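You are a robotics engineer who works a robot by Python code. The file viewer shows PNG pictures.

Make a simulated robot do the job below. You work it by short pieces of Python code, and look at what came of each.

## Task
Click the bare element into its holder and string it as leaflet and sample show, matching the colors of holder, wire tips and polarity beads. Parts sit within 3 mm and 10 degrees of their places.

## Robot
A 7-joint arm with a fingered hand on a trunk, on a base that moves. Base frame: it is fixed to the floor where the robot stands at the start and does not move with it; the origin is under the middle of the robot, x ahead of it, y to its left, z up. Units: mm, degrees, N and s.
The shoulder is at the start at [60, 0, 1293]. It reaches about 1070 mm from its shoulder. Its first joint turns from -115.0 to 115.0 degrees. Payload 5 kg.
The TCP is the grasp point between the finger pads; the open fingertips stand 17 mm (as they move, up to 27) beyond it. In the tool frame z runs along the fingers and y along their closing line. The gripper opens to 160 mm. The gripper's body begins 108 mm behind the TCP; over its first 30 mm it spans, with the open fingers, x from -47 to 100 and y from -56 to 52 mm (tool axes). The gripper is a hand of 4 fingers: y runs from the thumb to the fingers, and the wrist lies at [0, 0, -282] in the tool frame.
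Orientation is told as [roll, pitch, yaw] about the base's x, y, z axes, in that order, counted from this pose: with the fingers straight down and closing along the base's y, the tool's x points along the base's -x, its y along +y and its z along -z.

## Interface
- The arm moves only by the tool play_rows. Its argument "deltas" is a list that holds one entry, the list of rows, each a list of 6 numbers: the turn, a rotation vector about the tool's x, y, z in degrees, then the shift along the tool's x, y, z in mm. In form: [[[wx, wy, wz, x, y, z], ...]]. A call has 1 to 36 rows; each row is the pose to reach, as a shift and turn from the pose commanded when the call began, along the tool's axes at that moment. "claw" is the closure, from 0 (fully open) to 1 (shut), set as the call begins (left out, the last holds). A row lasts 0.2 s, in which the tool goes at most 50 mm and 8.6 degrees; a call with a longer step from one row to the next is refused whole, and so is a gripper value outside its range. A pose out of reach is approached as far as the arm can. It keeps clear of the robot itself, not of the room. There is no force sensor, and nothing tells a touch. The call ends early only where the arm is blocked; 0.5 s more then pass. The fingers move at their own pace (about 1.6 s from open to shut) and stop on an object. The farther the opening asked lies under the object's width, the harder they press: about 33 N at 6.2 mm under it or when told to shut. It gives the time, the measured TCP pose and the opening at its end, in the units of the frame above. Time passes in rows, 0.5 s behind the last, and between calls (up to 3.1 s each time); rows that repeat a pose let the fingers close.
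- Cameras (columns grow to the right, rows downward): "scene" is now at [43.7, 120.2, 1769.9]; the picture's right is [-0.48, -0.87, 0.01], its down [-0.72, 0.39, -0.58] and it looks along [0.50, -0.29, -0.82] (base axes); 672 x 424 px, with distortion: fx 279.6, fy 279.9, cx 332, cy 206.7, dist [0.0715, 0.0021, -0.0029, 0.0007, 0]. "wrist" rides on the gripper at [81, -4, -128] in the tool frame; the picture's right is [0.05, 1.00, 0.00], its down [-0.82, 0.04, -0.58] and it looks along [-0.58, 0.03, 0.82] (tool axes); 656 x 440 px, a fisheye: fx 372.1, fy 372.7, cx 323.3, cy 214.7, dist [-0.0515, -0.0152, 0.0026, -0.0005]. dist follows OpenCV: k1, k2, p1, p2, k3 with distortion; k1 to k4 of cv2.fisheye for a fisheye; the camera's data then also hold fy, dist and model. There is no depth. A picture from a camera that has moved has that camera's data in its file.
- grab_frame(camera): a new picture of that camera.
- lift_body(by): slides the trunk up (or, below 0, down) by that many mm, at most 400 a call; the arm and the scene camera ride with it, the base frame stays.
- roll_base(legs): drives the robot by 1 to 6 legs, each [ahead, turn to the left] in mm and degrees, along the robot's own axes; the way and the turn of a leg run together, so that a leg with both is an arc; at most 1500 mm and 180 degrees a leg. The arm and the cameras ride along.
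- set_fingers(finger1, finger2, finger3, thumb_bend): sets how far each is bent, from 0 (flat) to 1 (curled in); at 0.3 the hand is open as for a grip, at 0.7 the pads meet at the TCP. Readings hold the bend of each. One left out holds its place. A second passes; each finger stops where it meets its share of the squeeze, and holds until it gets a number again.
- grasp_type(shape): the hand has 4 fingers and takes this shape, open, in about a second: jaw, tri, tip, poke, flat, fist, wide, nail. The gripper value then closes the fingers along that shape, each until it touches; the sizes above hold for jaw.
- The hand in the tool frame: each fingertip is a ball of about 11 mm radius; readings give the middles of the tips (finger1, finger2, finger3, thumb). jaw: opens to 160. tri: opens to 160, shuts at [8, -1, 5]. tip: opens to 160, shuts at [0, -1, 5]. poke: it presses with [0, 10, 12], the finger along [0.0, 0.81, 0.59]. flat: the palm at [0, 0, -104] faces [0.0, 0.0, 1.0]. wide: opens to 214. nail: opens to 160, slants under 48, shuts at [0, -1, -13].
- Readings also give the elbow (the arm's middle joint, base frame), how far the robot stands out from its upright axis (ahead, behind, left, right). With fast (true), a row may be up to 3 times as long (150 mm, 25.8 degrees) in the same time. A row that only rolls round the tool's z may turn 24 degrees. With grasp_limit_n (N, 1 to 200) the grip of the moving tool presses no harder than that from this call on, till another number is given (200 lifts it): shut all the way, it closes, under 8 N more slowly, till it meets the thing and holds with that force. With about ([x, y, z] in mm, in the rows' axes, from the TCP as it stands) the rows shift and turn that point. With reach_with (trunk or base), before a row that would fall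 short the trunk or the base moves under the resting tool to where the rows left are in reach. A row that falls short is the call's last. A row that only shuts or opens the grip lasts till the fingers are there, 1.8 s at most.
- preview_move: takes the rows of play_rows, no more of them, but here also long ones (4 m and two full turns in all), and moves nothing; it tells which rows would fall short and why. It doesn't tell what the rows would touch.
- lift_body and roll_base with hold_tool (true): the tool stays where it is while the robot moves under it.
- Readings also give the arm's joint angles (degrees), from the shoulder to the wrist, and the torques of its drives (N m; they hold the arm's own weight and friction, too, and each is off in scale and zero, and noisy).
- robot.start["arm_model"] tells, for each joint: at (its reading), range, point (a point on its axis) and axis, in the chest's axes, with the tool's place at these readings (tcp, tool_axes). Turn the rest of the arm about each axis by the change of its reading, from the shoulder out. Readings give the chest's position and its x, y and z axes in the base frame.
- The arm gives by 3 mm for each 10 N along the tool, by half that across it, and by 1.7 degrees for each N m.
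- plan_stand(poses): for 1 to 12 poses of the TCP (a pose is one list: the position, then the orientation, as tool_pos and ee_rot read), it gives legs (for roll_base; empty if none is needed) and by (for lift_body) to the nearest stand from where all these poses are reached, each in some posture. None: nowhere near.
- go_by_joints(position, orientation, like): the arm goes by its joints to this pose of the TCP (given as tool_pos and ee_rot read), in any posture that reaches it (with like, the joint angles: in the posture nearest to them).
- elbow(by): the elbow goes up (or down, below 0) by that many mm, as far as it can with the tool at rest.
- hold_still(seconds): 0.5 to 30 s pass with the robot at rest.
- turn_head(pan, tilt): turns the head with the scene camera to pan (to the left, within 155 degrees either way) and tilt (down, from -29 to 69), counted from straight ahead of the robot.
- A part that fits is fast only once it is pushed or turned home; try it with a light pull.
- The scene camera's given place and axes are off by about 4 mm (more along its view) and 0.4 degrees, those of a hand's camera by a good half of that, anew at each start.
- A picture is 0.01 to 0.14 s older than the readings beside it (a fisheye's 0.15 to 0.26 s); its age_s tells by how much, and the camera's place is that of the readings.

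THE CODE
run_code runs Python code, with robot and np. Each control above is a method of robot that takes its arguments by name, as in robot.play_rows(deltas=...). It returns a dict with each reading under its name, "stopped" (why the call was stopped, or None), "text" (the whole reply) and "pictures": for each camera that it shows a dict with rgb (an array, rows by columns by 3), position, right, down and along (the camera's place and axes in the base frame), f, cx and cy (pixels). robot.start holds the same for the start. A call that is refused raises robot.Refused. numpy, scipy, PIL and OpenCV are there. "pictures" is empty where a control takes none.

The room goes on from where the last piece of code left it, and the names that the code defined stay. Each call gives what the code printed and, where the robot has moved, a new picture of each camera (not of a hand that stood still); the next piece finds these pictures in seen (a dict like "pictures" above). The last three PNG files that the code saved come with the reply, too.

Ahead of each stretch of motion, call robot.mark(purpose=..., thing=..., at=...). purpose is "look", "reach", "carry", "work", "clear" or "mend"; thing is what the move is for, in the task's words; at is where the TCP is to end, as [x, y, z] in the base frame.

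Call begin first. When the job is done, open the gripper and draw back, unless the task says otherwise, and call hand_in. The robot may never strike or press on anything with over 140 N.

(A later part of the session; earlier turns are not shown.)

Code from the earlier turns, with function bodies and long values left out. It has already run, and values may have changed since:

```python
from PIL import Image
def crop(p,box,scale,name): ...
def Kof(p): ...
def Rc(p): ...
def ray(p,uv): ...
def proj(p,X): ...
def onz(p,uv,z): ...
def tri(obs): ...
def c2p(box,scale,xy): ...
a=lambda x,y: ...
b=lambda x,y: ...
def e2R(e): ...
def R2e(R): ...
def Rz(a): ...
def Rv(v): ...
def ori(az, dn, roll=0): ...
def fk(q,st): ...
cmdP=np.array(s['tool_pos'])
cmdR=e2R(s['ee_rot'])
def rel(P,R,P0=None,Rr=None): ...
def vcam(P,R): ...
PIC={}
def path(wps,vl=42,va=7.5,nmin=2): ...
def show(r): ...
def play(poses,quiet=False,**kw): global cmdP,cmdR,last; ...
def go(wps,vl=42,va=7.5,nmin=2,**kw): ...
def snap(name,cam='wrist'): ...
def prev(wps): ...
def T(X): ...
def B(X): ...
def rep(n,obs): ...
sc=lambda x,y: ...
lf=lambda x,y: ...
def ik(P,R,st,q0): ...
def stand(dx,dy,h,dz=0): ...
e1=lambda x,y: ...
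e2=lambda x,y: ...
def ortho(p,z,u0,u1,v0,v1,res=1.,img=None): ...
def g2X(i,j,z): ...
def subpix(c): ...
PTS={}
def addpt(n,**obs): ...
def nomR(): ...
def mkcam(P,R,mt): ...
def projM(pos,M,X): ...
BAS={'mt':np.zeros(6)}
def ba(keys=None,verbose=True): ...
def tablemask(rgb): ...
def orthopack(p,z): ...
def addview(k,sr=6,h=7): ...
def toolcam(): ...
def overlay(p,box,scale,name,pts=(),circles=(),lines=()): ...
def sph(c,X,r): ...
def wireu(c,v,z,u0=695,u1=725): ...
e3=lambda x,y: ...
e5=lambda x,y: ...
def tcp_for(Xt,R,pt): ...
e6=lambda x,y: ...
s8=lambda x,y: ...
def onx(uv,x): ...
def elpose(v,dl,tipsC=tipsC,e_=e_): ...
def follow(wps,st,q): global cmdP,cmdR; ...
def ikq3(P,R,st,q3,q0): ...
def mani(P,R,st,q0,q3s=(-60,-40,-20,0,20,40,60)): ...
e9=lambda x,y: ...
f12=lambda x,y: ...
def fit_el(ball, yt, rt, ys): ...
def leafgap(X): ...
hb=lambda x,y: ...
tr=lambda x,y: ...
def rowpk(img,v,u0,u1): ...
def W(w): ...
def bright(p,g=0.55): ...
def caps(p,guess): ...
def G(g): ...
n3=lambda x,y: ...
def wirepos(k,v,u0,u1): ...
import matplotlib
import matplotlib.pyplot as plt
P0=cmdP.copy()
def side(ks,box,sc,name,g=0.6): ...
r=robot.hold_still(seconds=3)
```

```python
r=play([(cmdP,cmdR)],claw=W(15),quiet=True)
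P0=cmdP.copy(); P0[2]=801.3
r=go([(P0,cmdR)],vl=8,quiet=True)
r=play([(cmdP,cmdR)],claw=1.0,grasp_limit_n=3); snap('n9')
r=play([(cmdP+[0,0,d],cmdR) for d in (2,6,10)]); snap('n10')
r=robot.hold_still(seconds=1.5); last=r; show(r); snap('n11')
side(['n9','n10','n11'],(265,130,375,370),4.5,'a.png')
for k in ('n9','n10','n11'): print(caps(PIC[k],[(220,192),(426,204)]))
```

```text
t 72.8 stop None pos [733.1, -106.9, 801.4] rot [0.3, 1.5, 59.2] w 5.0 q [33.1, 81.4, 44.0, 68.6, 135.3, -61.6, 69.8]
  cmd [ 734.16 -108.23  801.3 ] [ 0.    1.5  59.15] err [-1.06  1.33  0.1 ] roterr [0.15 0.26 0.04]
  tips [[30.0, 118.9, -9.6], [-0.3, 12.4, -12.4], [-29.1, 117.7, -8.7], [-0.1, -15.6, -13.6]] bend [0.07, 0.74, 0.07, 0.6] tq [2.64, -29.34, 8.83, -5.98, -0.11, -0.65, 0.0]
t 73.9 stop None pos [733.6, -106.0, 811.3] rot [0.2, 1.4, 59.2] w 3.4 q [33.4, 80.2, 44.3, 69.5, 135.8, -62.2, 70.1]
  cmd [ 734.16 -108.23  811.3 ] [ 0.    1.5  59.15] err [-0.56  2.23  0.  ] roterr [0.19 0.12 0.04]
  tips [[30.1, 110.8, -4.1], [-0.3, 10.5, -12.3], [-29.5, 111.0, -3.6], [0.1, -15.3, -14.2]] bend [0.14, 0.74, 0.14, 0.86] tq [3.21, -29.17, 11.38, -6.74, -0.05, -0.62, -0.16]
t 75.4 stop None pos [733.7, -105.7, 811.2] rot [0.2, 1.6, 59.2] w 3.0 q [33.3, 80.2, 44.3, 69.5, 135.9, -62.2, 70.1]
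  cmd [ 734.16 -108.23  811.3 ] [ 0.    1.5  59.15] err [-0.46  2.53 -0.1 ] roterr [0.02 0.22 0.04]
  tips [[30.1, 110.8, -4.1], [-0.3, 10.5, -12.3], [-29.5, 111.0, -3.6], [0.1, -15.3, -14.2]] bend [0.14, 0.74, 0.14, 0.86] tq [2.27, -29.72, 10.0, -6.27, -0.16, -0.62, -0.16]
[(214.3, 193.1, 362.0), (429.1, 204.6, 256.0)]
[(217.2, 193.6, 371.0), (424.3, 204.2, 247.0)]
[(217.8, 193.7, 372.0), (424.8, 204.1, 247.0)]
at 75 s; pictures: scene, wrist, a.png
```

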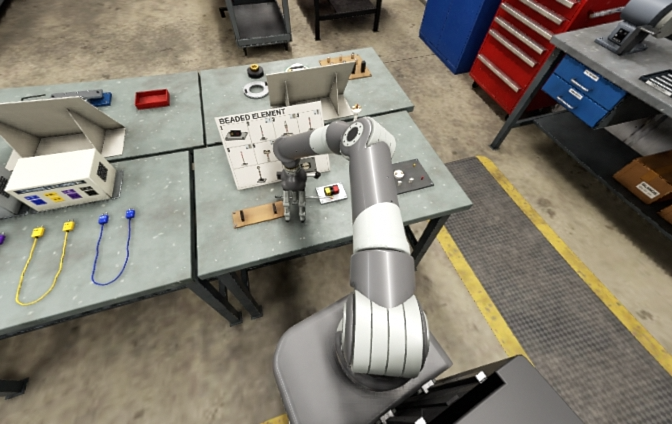

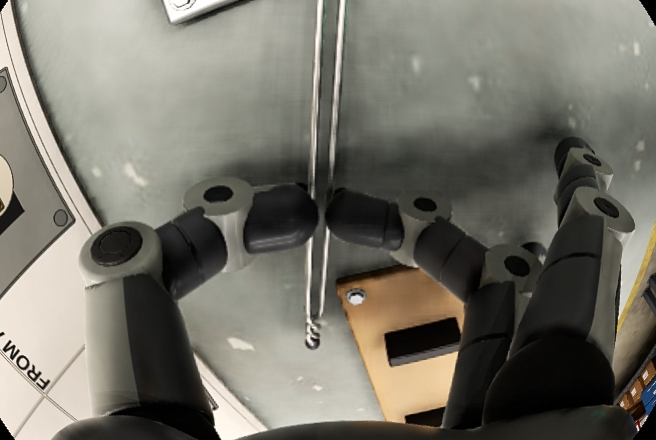

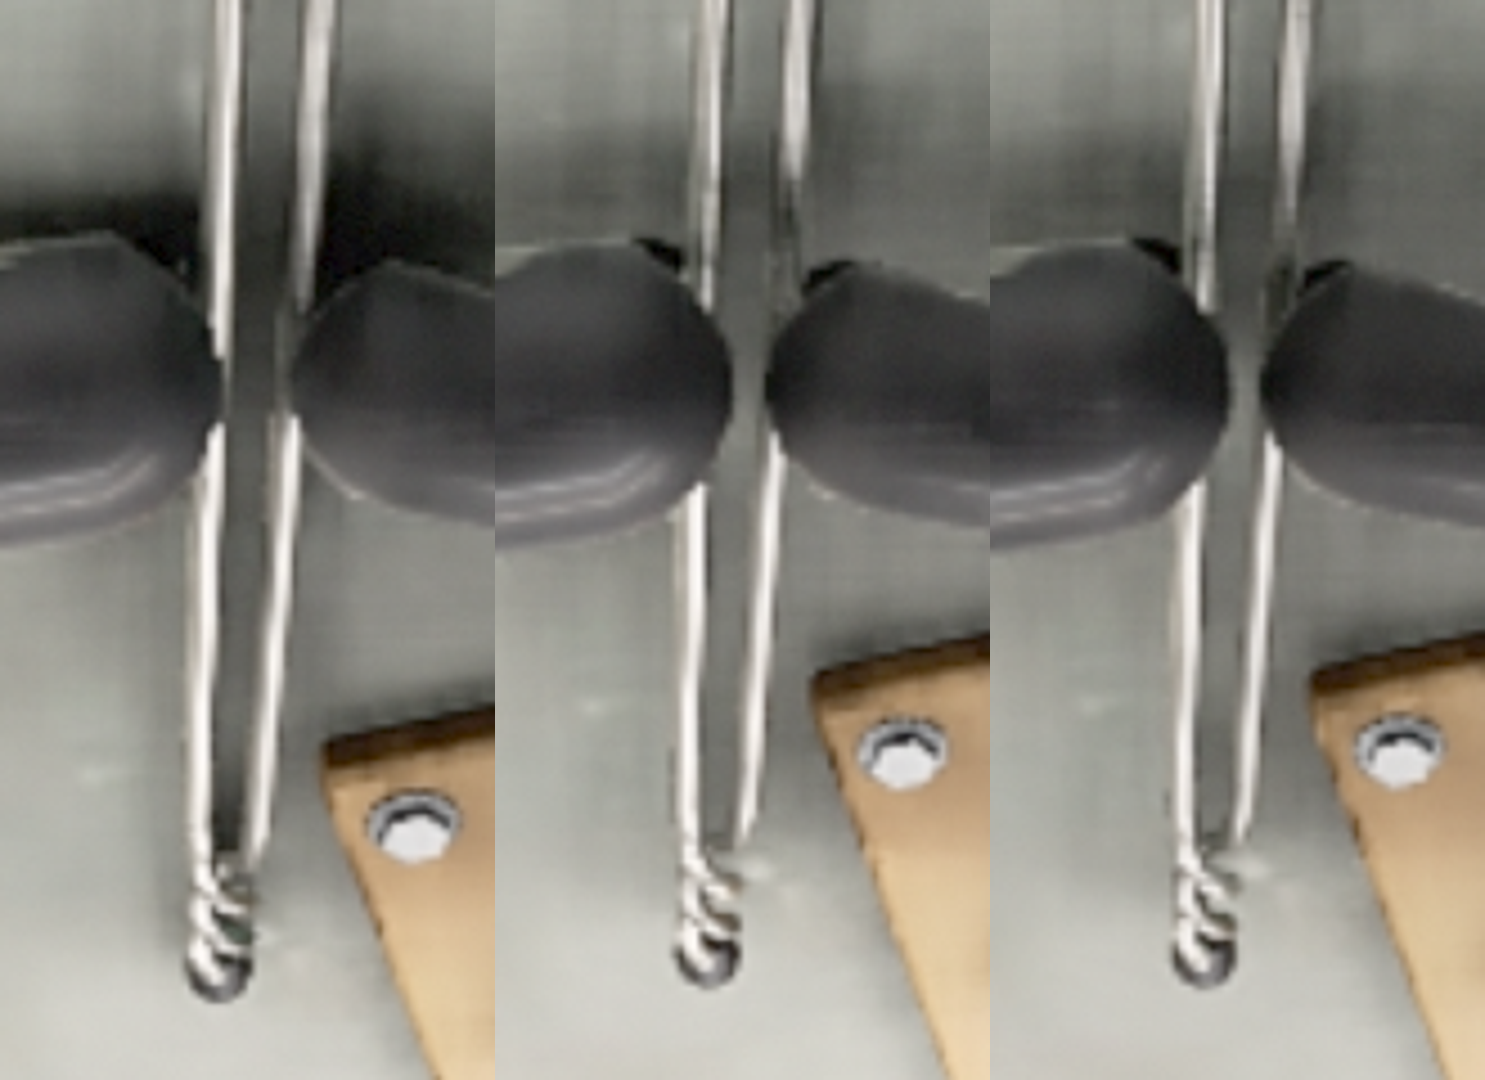

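```python
r=robot.hold_still(seconds=3); last=r; show(r); snap('n12'); print(caps(PIC['n12'],[(220,192),(426,204)]))
side(['n11','n12'],(265,0,375,370),3.5,'a.png')
tc=toolcam()
def ballpx(p,u,v,r=10):
    g=p['rgb'].astype(float).mean(2); return g[v-r:v+r+1,u-r:u+r+1].round().astype(int)
def toolx(uv,x):
    d=ray(tc,uv); return tc['position']+d*(x-tc['position'][0])/d[0]
def toolz(uv,z):
    d=ray(tc,uv); return tc['position']+d*(z-tc['position'][2])/d[2]
print([toolx((312.3,342.3),x) for x in (-96,-97.5,-99)])
P,R=BAS['tool']['n4']; print('ball in tool at n4',R.T@(BAS['X']['ball2']-P))
```

```text
t 78.4 stop None pos [733.7, -105.7, 811.2] rot [0.2, 1.6, 59.2] w 3.0 q [33.3, 80.2, 44.3, 69.5, 135.9, -62.2, 70.1]
  cmd [ 734.16 -108.23  811.3 ] [ 0.    1.5  59.15] err [-0.46  2.53 -0.1 ] roterr [0.02 0.22 0.04]
  tips [[30.1, 110.8, -4.1], [-0.3, 10.5, -12.3], [-29.5, 111.0, -3.6], [0.1, -15.3, -14.2]] bend [0.14, 0.74, 0.14, 0.86] tq [3.53, -28.9, 10.53, -6.54, -0.11, -0.71, -0.06]
[(217.8, 193.7, 372.0), (424.8, 204.1, 248.0)]
[array([-96.  ,  -0.93,  -3.04]), array([-97.5 ,  -0.9 ,  -1.99]), array([-99.  ,  -0.87,  -0.95])]
ball in tool at n4 [-94.97   0.33  -7.3 ]
at 78 s; pictures: scene, wrist, a.png
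```

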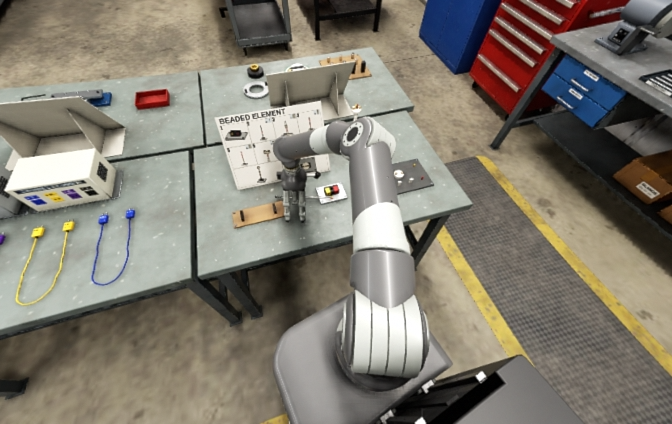

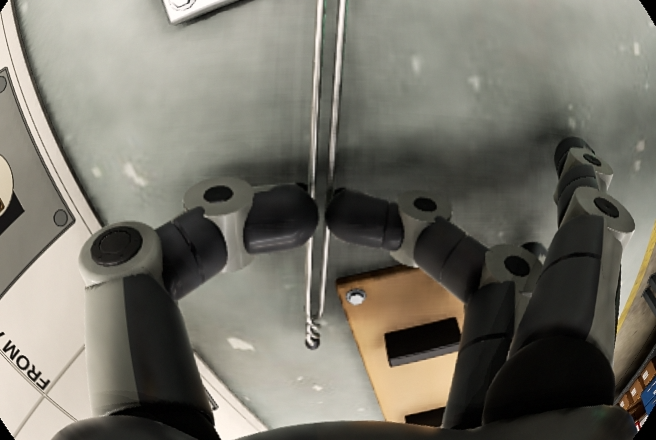

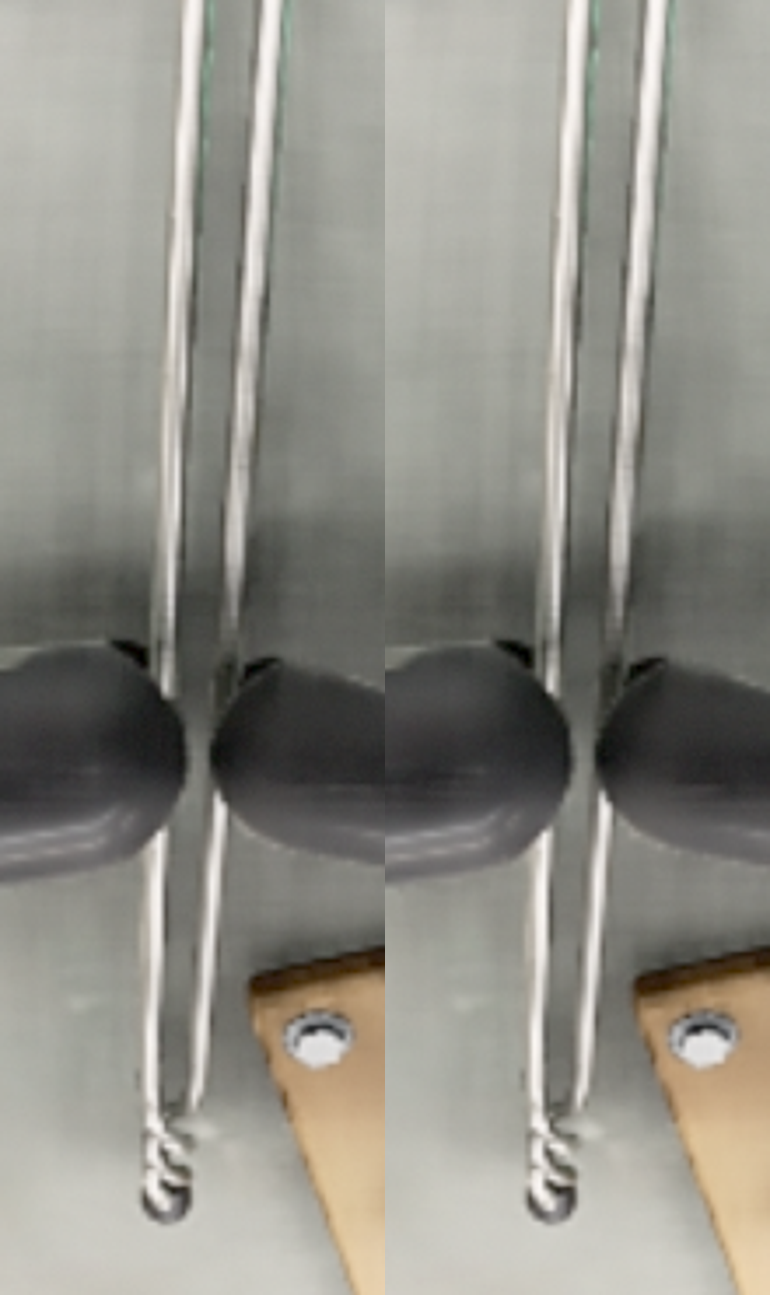

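```python
ballT=np.array([-96.5,-0.9,-2.7]); OFF=np.array([-1.2,1.5,0.3]); HOLE=np.array([728.45,-97.0,836.5])
R3=ori(-12,0); P3=B(HOLE+[0,0,19])-R3@ballT-OFF
wps=[(B([737,44,865]),ori(-119,65)),(B([730,-5,935]),ori(-78,24)),(P3,R3)]
ps=path(wps,vl=22,va=5.2); print(len(ps))
for P,R in ps[::3]+ps[-1:]: print(T(P).round(),'ball',T(P+R@ballT).round(),'tips',T(P+R@np.array([149,-1,-4])).round(),'f3',T(P+R@np.array([-30,111,-4])).round(),'gap',min(leafgap(P+R@np.array(h)) for h in [[149,0,0],[0,-70,-50],[100,0,-120],[0,0,-282]]).round())
pr=robot.preview_move(deltas=[[[float(x) for x in rel(P,R)] for P,R in ps[:36]]]); print(pr['text'])
if 'every row is in reach' in pr['text'] and len(ps)<=36:
    robot.mark(purpose='carry',thing='bare element',at=[float(x) for x in P3])
    r=play(ps); p=snap('h2'); print(addview('h2')); crop(p,(230,150,410,420),4.5,'a.png'); snap('sc10','scene'); crop(PIC['sc10'],(280,120,400,230),8,'b.png')
```

```text
32
[740.  47. 816.] ball [772. 138. 813.] tips [694. -94. 828.] f3 [645. 111. 818.] gap 81.0
[738.  45. 850.] ball [768. 133. 824.] tips [695. -89. 897.] f3 [642. 108. 845.] gap 94.0
[736.  42. 877.] ball [758. 122. 829.] tips [705. -79. 959.] f3 [635.  96. 864.] gap 105.0
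[733.  31. 901.] ball [743. 101. 835.] tips [ 722.  -71. 1008.] f3 [626.  67. 881.] gap 116.0
[732.  17. 919.] ball [728.  75. 842.] tips [ 739.  -65. 1043.] f3 [619.  27. 896.] gap 129.0
[730.   2. 932.] ball [717.  46. 847.] tips [ 751.  -59. 1066.] f3 [620. -17. 906.] gap 144.0
[730. -14. 938.] ball [711.  17. 849.] tips [ 756.  -55. 1079.] f3 [628. -61. 911.] gap 162.0
[729. -32. 944.] ball [711. -11. 851.] tips [ 754.  -57. 1089.] f3 [ 644. -104.  914.] gap 181.0
[730. -52. 948.] ball [715. -40. 853.] tips [ 747.  -66. 1095.] f3 [ 668. -144.  916.] gap 201.0
[731. -74. 951.] ball [721. -68. 855.] tips [ 739.  -80. 1099.] f3 [ 696. -179.  918.] gap 218.0
[732. -96. 952.] ball [729. -95. 855.] tips [ 730.  -96. 1101.] f3 [ 725. -207.  921.] gap 231.0
[733. -99. 952.] ball [730. -98. 855.] tips [ 729.  -98. 1101.] f3 [ 729. -210.  922.] gap 232.0
every row is in reach
fingertips at the last pose, as now bent (base frame): [[668.0, -356.0, 982.0], [681.0, -256.0, 952.0], [668.0, -356.0, 922.0], [684.0, -230.0, 952.0]]
t 85.9 stop None pos [695.2, -248.1, 953.1] rot [-42.0, 90.0, 126.1] w 2.7 q [21.3, 75.1, -7.3, 110.4, 30.4, -121.1, 137.7]
  cmd [ 696.02 -249.28  951.7 ] [-168.   90.    0.] err [-0.82  1.18  1.4 ] roterr [ 0.  -0.   0.1]
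  tips [[30.1, 110.8, -4.1], [0.2, 10.9, -13.0], [-29.5, 111.0, -3.6], [0.1, -15.3, -14.2]] bend [0.14, 0.75, 0.14, 0.86] tq [3.92, -24.36, -0.19, -3.66, -0.16, -2.02, -0.14]
13
at 86 s; pictures: scene, wrist, a.png, b.png
```

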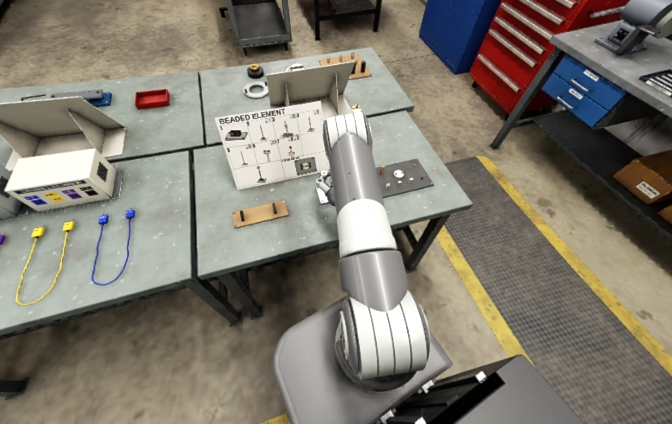

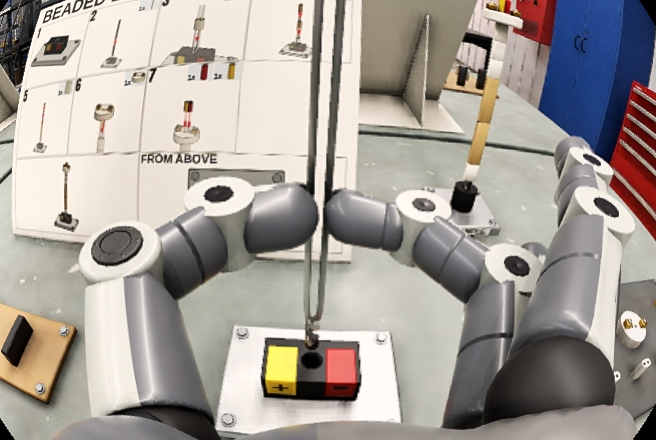

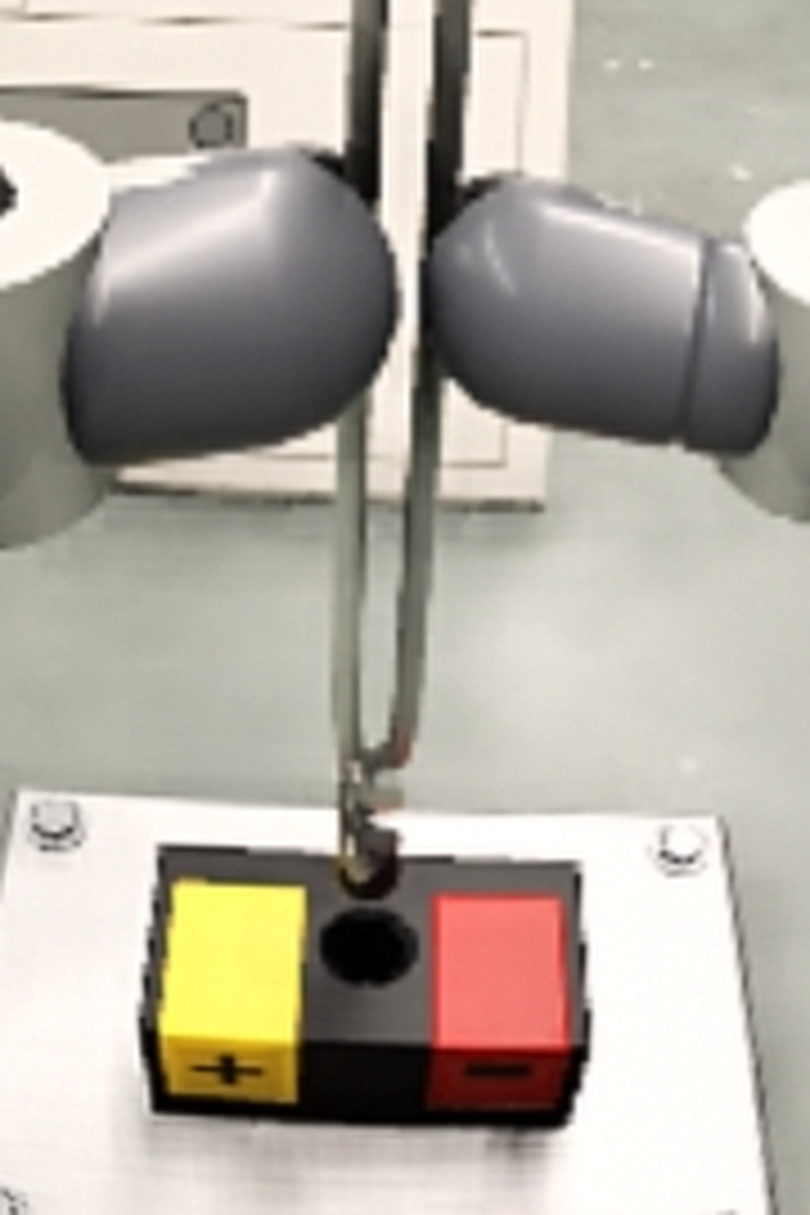

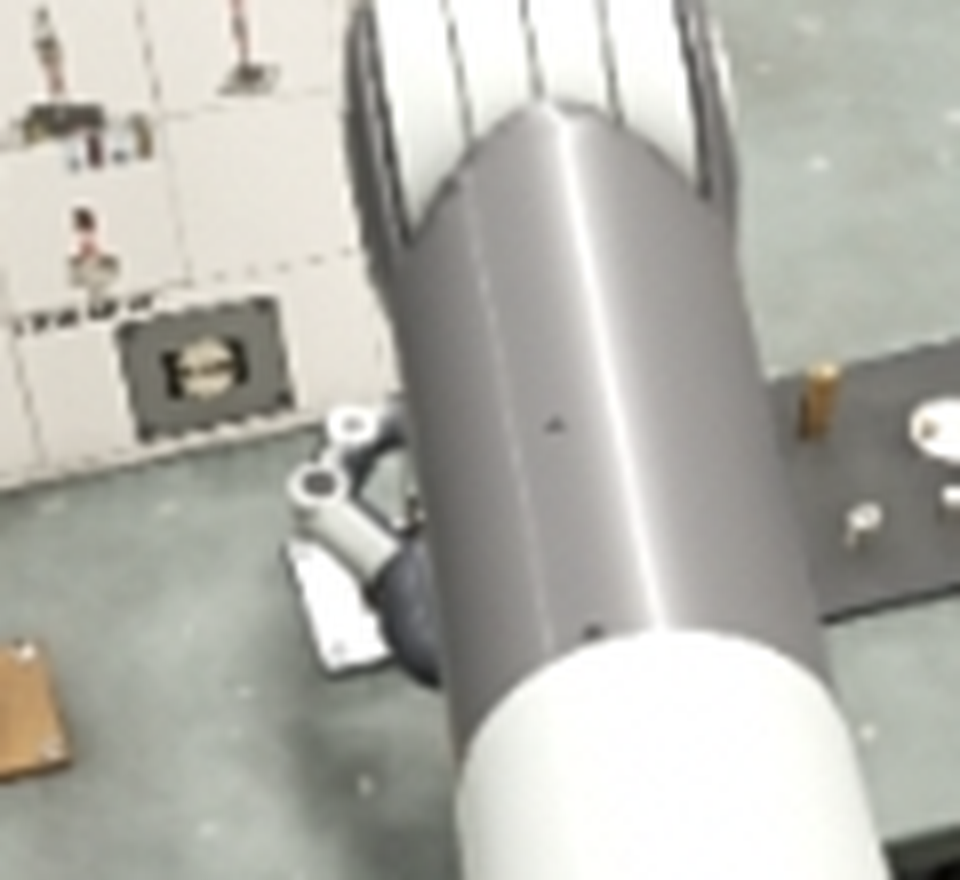

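```python
h2=lambda x,y:c2p((230,150),4.5,(x,y))
addpt('hole',h2=h2(369,946)); addpt('hsFL',h2=h2(55,825)); addpt('hsFR',h2=h2(680,848),h1=hb(285,140)); addpt('yelFL',h2=h2(175,881)); addpt('yelFR',h2=h2(306,887)); addpt('hsNL',h2=(228.2,420.3))
KS=['el1','el2','el5','tray1','sample','leaf','w0','el9','h1','n1','n2','n5','h2']
ba(KS)
P,R=BAS['tool']['h2']; tc=toolcam()
print('hole in tool',R.T@(BAS['X']['hole']-P)); print('ball',[toolx(h2(369,868),x) for x in (-95,-96.5,-98)])
for q in [(368,20),(452,20),(351,450),(424,450),(346,700),(409,700)]: print(q,toolz(h2(*q),-3.7))
print(toolz((318.5,5),-3.7),toolz((340.5,5),-3.7))
```

```text
mount [ 1.06 -0.34  0.51 -0.26 -0.17 -0.01] +- [0.38 0.27 0.37 0.05 0.04 0.04] zt 799.65 +- 0.48
el1 [ 0.56 -0.3  -0.04  0.06  0.06 -0.01] n 58 med 0.12 tool-cmd [-1.13  0.97  0.25] [-0.1   0.29 -0.1 ]
el2 [-0.03 -0.06  0.44  0.05 -0.   -0.2 ] n 42 med 0.09 tool-cmd [-0.54  0.82  1.01] [ 0.09  0.32 -0.03]
el5 [-0.25  0.27 -0.33  0.02 -0.01 -0.03] n 33 med 0.09 tool-cmd [-0.24  1.99  1.1 ] [ 0.23  0.43 -0.08]
tray1 [-0.51  0.68  0.21  0.03 -0.04  0.01] n 39 med 0.13 tool-cmd [-0.82  2.38  0.53] [ 0.15 -0.11 -0.1 ]
sample [-0.3  -0.33  0.51  0.05  0.06 -0.02] n 34 med 0.15 tool-cmd [-2.29 -0.61 -0.06] [-0.08  0.2  -0.08]
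leaf [ 0.01  0.73 -0.66  0.11  0.02  0.08] n 23 med 0.23 tool-cmd [-1.41  1.33 -0.2 ] [ 0.13  0.06 -0.08]
w0 [ 0.16 -0.17 -0.08 -0.01  0.02  0.03] n 11 med 0.15 tool-cmd [ 0.58  0.51 -0.11] [0.05 0.04 0.02]
el9 [ 0.65  0.26 -0.23 -0.19  0.01  0.4 ] n 16 med 0.24 tool-cmd [0.85 1.12 2.13] [-0.29  0.24  0.56]
h1 [-0.87  0.22  0.27  0.03  0.03 -0.09] n 16 med 0.21 tool-cmd [-1.47  2.74  1.77] [ 0.25 -0.02 -0.25]
n1 [ 0.24  0.49 -0.39  0.03 -0.01 -0.04] n 22 med 0.23 tool-cmd [0.15 1.71 0.96] [ 0.06  0.31 -0.23]
n2 [-0.25  0.29 -0.09 -0.2   0.18  0.02] n 14 med 0.14 tool-cmd [-1.83  1.02  0.47] [-0.07  0.42  0.05]
n5 [ 0.31 -1.41  0.28 -0.01 -0.12  0.01] n 13 med 0.13 tool-cmd [-0.98  2.35  0.73] [0.17 0.14 0.05]
h2 [ 0.27 -0.68  0.12  0.04 -0.01 -0.06] n 17 med 0.13 tool-cmd [-0.74  1.24  0.86] [0.07 0.04 0.04]
ball [711.42 331.21 828.51] [0.96 2.16 2.11] 0.4
bsFL [741.79 314.18 809.18] [0.6  0.75 0.89] 0.5
bsNL [680.01 314.89 809.08] [0.48 0.75 0.85] 0.2
bsFR [740.63 112.7  808.22] [0.33 0.31 0.56] 0.5
bsNR [678.52 112.94 808.2 ] [0.33 0.32 0.7 ] 0.4
ytip0 [706.24  85.36 827.94] [0.4  0.36 1.65] 0.3
rtip0 [713.16  85.41 827.97] [0.43 0.36 1.66] 0.0
ystart0 [705.99  97.46 830.16] [0.41 0.35 1.63] 0.0
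rstart0 [713.29  97.46 829.19] [0.44 0.36 1.72] 0.3
post [688.48 157.24 829.75] [0.41 0.6  1.74] 0.0
leafTR [1004.12 -134.74 1064.57] [1.09 0.59 0.64] 0.3
ssNR [ 913.85 -299.42  814.72] [1.86 0.65 2.18] 0.3
tsFR [ 801.31 -538.15  808.72] [1.08 1.11 1.52] 0.3
hole [728.27 -97.02 836.82] [0.39 0.39 0.66] 0.3
hsFL [764.61 -46.09 811.73] [0.43 0.37 0.74] 0.4
hsNR [ 691.89 -147.97  811.93] [0.52 0.59 0.84] 0.0
hsNL [692.16 -46.01 811.78] [0.41 0.39 0.8 ] 0.4
yelFL [737.82 -69.62 837.29] [0.39 0.36 0.68] 0.3
yelFR [737.34 -88.27 837.88] [0.41 0.39 0.68] 0.5
yt2 [694.27 -93.47 815.88] [1.82 3.48 7.58] 0.2
rt2 [688.63 -88.02 821.73] [1.79 3.05 6.84] 0.0
ball2 [769.56 138.23 804.77] [0.54 0.71 0.96] 0.4
hsFR [ 764.17 -148.28  811.54] [0.65 0.66 1.14] 0.1
hole in tool [-115.74   -0.9    -3.28]
ball [array([-95.  ,  -1.32,  -3.95]), array([-96.5 ,  -1.3 ,  -2.91]), array([-98.  ,  -1.27,  -1.87])]
(368, 20) [21.4  -5.16 -3.7 ]
(452, 20) [21.74  1.68 -3.7 ]
(351, 450) [-24.61  -5.22  -3.7 ]
(424, 450) [-24.25   1.86  -3.7 ]
(346, 700) [-61.92  -4.88  -3.7 ]
(409, 700) [-61.53   2.18  -3.7 ]
[76.15 -5.21 -3.7 ] [76.57  1.8  -3.7 ]
at 86 s; pictures: none, as the robot has not moved
```

```python
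robot.mark(purpose='work',thing='bare element, into its holder',at=[float(x) for x in cmdP+[0,0,-42]])
Pin=cmdP+cmdR@np.array([0,0.3,-0.3])
r=go([(Pin+[0,0,-36],cmdR)],vl=7)
p=snap('h3'); print(addview('h3')); crop(p,(230,150,410,420),4.5,'a.png')
```

```text
t 88.0 stop None pos [694.7, -247.9, 916.0] rot [-62.7, 89.9, 105.5] w 1.7 q [21.8, 80.7, -6.7, 105.5, 31.2, -121.9, 137.7]
  cmd [ 695.66 -249.51  915.7 ] [-168.   90.    0.] err [-0.96  1.61  0.3 ] roterr [0.1  0.03 0.2 ]
  tips [[30.1, 110.8, -4.1], [-0.1, 9.8, -12.3], [-29.5, 111.0, -3.6], [-0.5, -14.2, -14.1]] bend [0.14, 0.74, 0.14, 0.86] tq [3.06, -25.16, -0.04, -3.04, 0.11, -1.9, -0.2]
15
at 88 s; pictures: scene, wrist, a.png
```

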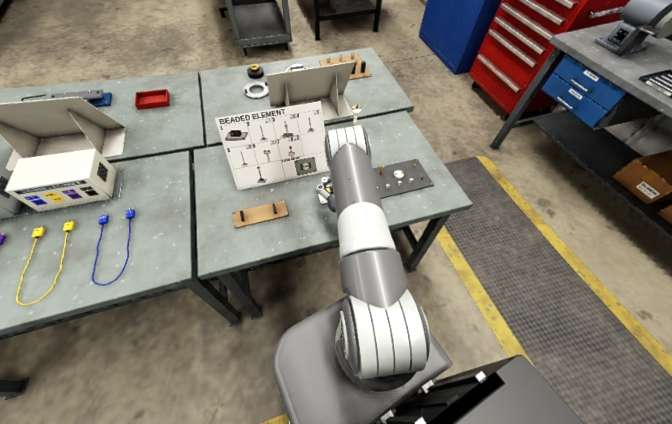

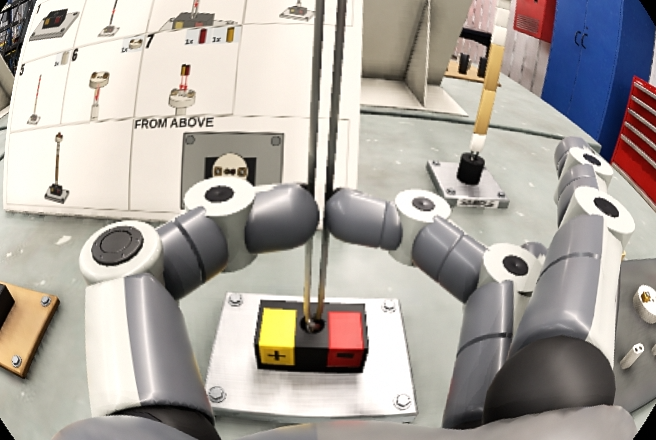

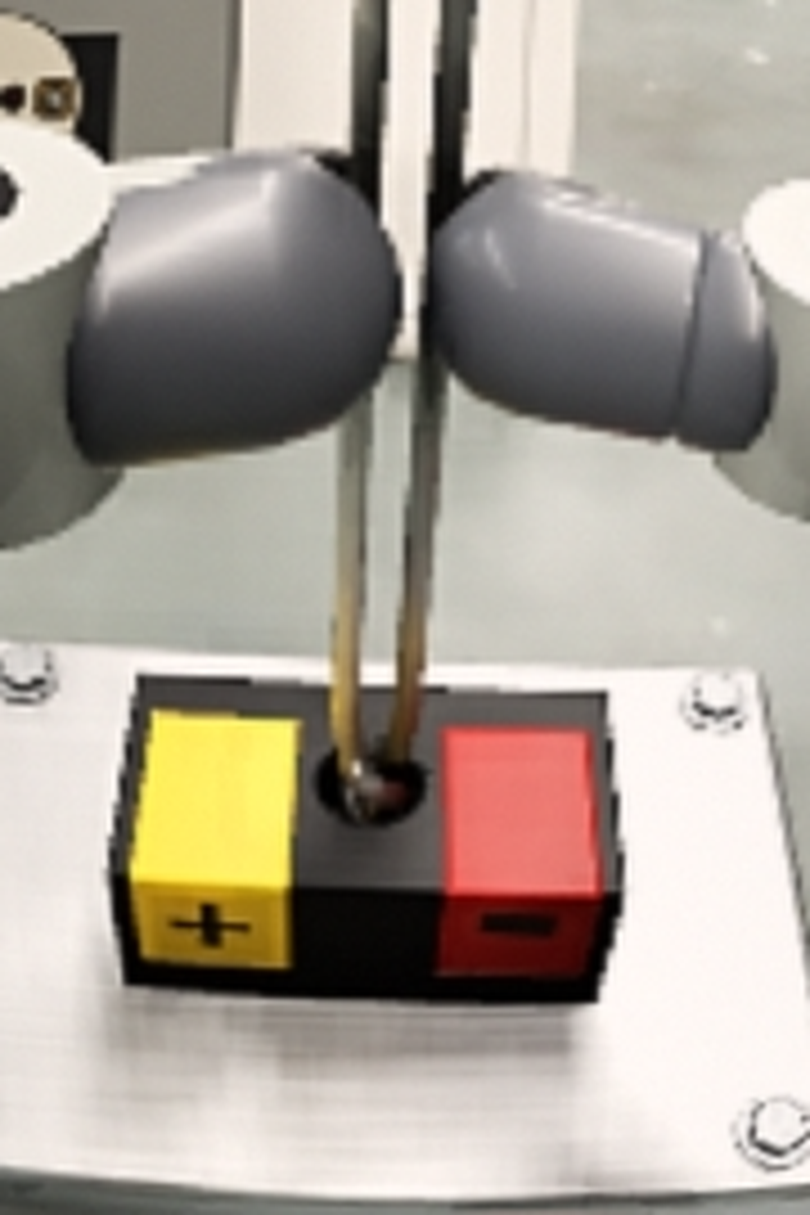

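```python
r=go([(cmdP+[0,0,-9],cmdR)],vl=3)
p=snap('h4'); side(['h3','h4'],(280,230,350,350),9,'a.png',0.7)
```

```text
t 89.2 stop None pos [696.2, -248.1, 910.4] rot [-164.8, 89.9, 3.3] w 1.8 q [22.0, 81.7, -6.6, 104.3, 31.1, -121.9, 137.6]
  cmd [ 695.66 -249.51  906.7 ] [-168.   90.    0.] err [0.54 1.41 3.7 ] roterr [ 0.01 -0.1   0.1 ]
  tips [[30.1, 110.8, -4.1], [-0.1, 9.8, -12.3], [-29.5, 111.0, -3.6], [-0.5, -14.2, -14.1]] bend [0.14, 0.74, 0.14, 0.86] tq [3.63, -21.83, 0.01, -1.44, 0.1, -0.84, -0.26]
at 89 s; pictures: scene, wrist, a.png
```

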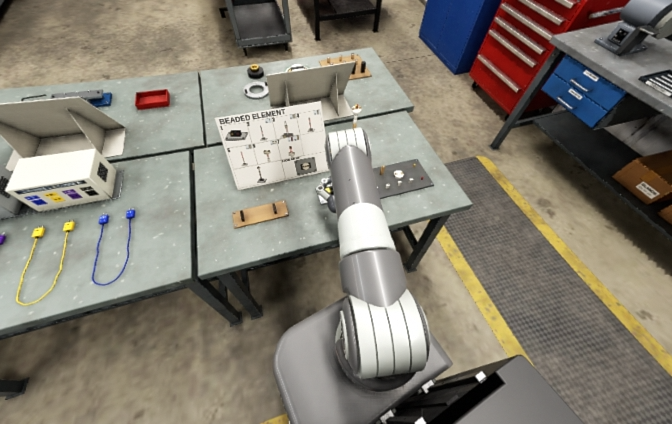

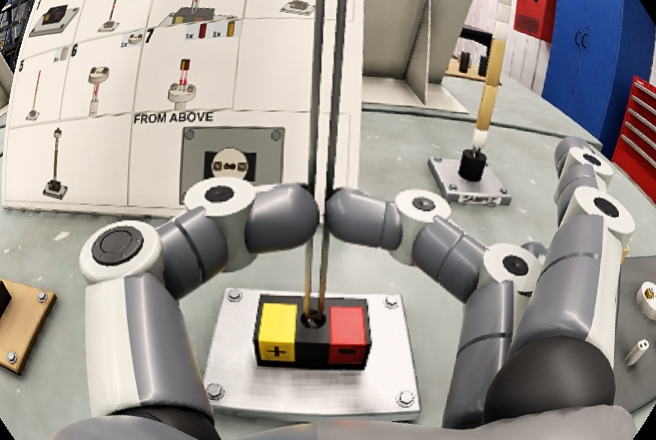

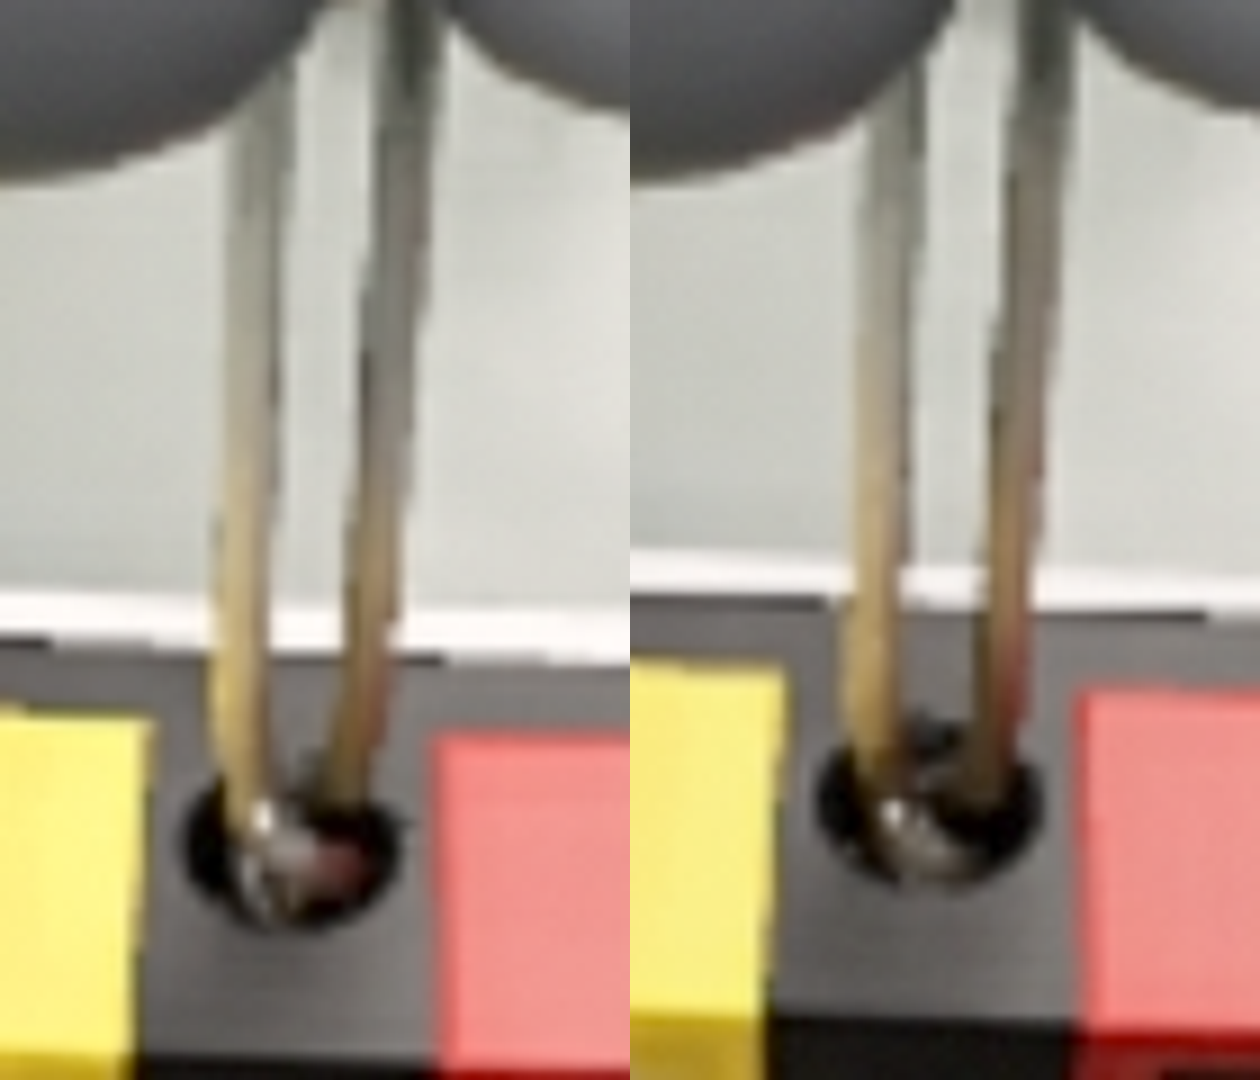

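```python
r=go([(cmdP+[0,0,-5],cmdR)],vl=2.5)
p=snap('h5'); side(['h4','h5'],(280,230,350,350),9,'a.png',0.7)
```

```text
t 90.4 stop None pos [694.9, -248.4, 903.6] rot [-142.9, 89.9, 25.3] w 1.7 q [22.1, 82.5, -6.4, 103.5, 31.0, -121.9, 137.4]
  cmd [ 695.66 -249.51  901.7 ] [-168.   90.    0.] err [-0.76  1.11  1.9 ] roterr [ 0.04 -0.09  0.2 ]
  tips [[30.1, 110.8, -4.1], [-0.1, 9.8, -12.3], [-29.5, 111.0, -3.6], [-0.5, -14.2, -14.1]] bend [0.14, 0.74, 0.14, 0.86] tq [3.4, -20.62, -0.36, -1.96, -0.1, -0.87, -0.22]
at 90 s; pictures: scene, wrist, a.png
```

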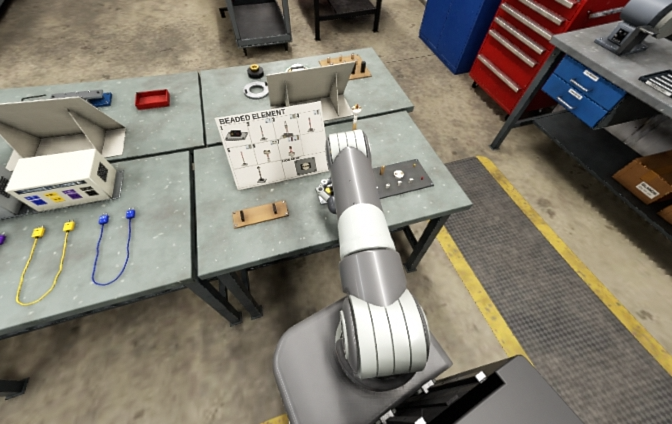

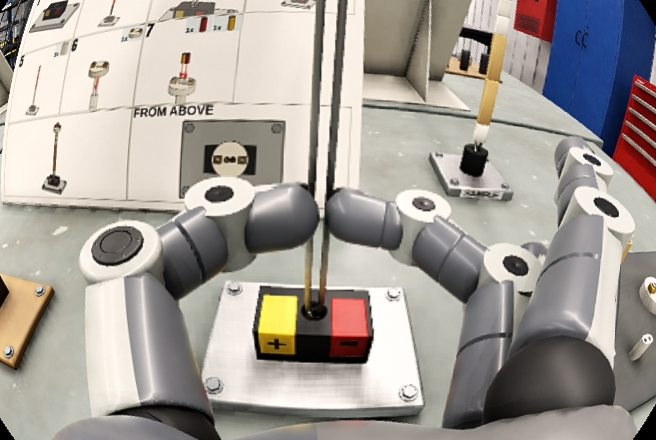

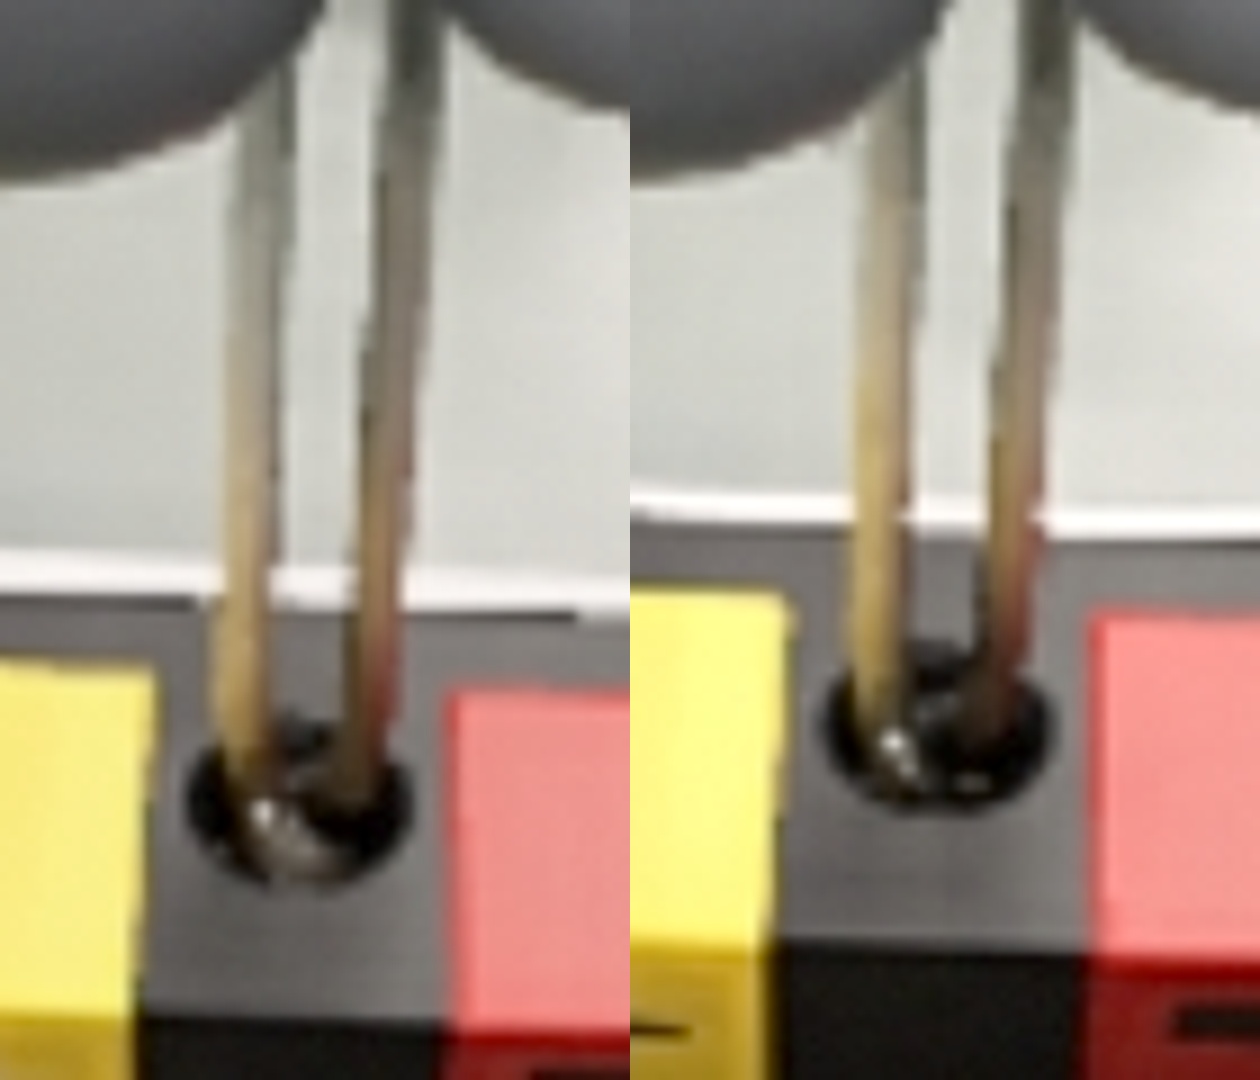

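```python
r=go([(cmdP+[0,0,8],cmdR)],vl=3)
p=snap('h6'); side(['h5','h6'],(280,230,350,350),9,'a.png',0.7)
```

```text
t 91.6 stop None pos [693.9, -247.9, 909.6] rot [-38.6, 89.9, 129.4] w 1.2 q [22.2, 81.6, -6.3, 104.5, 30.9, -121.8, 137.3]
  cmd [ 695.66 -249.51  909.7 ] [-168.   90.    0.] err [-1.76  1.61 -0.1 ] roterr [0.08 0.06 0.  ]
  tips [[30.1, 110.8, -4.1], [-0.1, 9.8, -12.3], [-29.5, 111.0, -3.6], [-0.5, -14.2, -14.1]] bend [0.14, 0.74, 0.14, 0.86] tq [3.46, -26.38, -0.82, -3.68, 0.51, -2.14, -0.14]
at 92 s; pictures: scene, wrist, a.png
```

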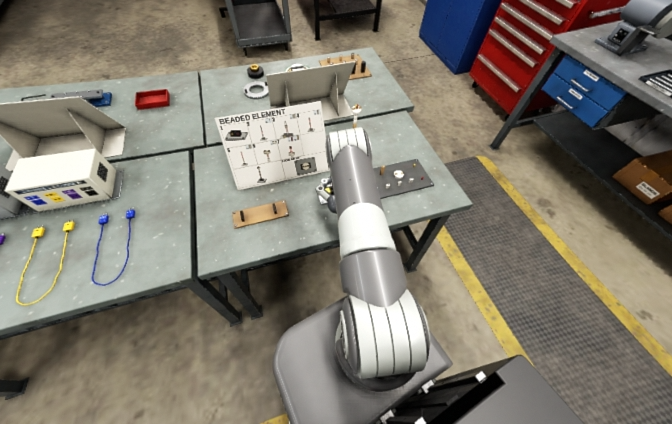

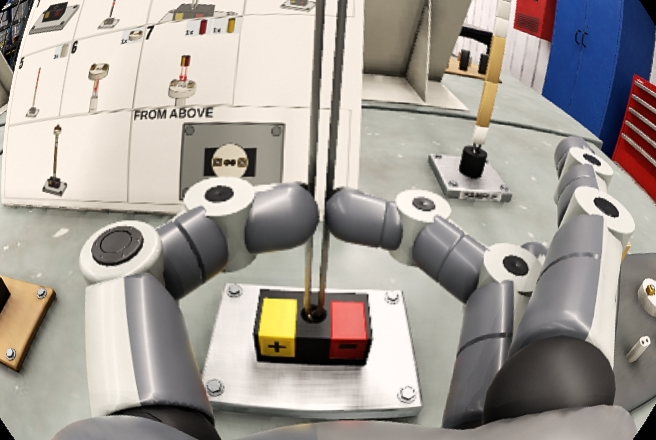

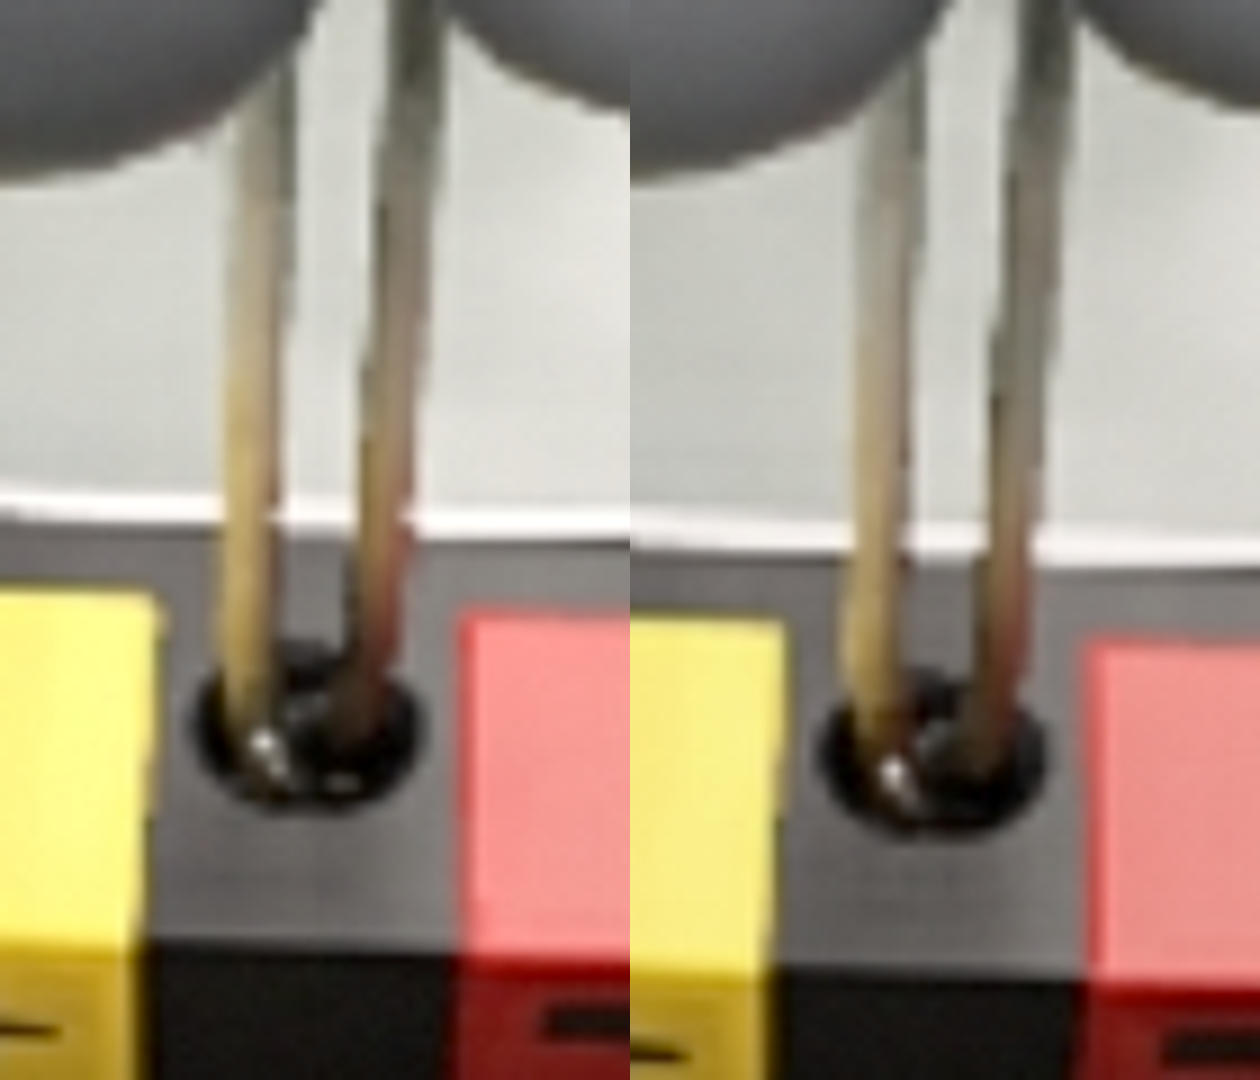

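```python
r=go([(cmdP+[0,0,6],cmdR)],vl=3)
p=snap('h7'); side(['h6','h7'],(280,230,350,350),9,'a.png',0.7)
```

```text
t 93.0 stop None pos [695.0, -248.3, 916.7] rot [-21.8, 89.9, 146.4] w 1.2 q [22.3, 80.5, -6.3, 105.6, 30.7, -121.8, 137.2]
  cmd [ 695.66 -249.51  915.7 ] [-168.   90.    0.] err [-0.66  1.21  1.  ] roterr [0.06 0.08 0.2 ]
  tips [[30.1, 110.8, -4.1], [-0.1, 9.8, -12.3], [-29.5, 111.0, -3.6], [-0.5, -14.2, -14.1]] bend [0.14, 0.74, 0.14, 0.86] tq [4.29, -27.77, -0.01, -2.43, 0.64, -2.27, -0.08]
at 93 s; pictures: scene, wrist, a.png
```

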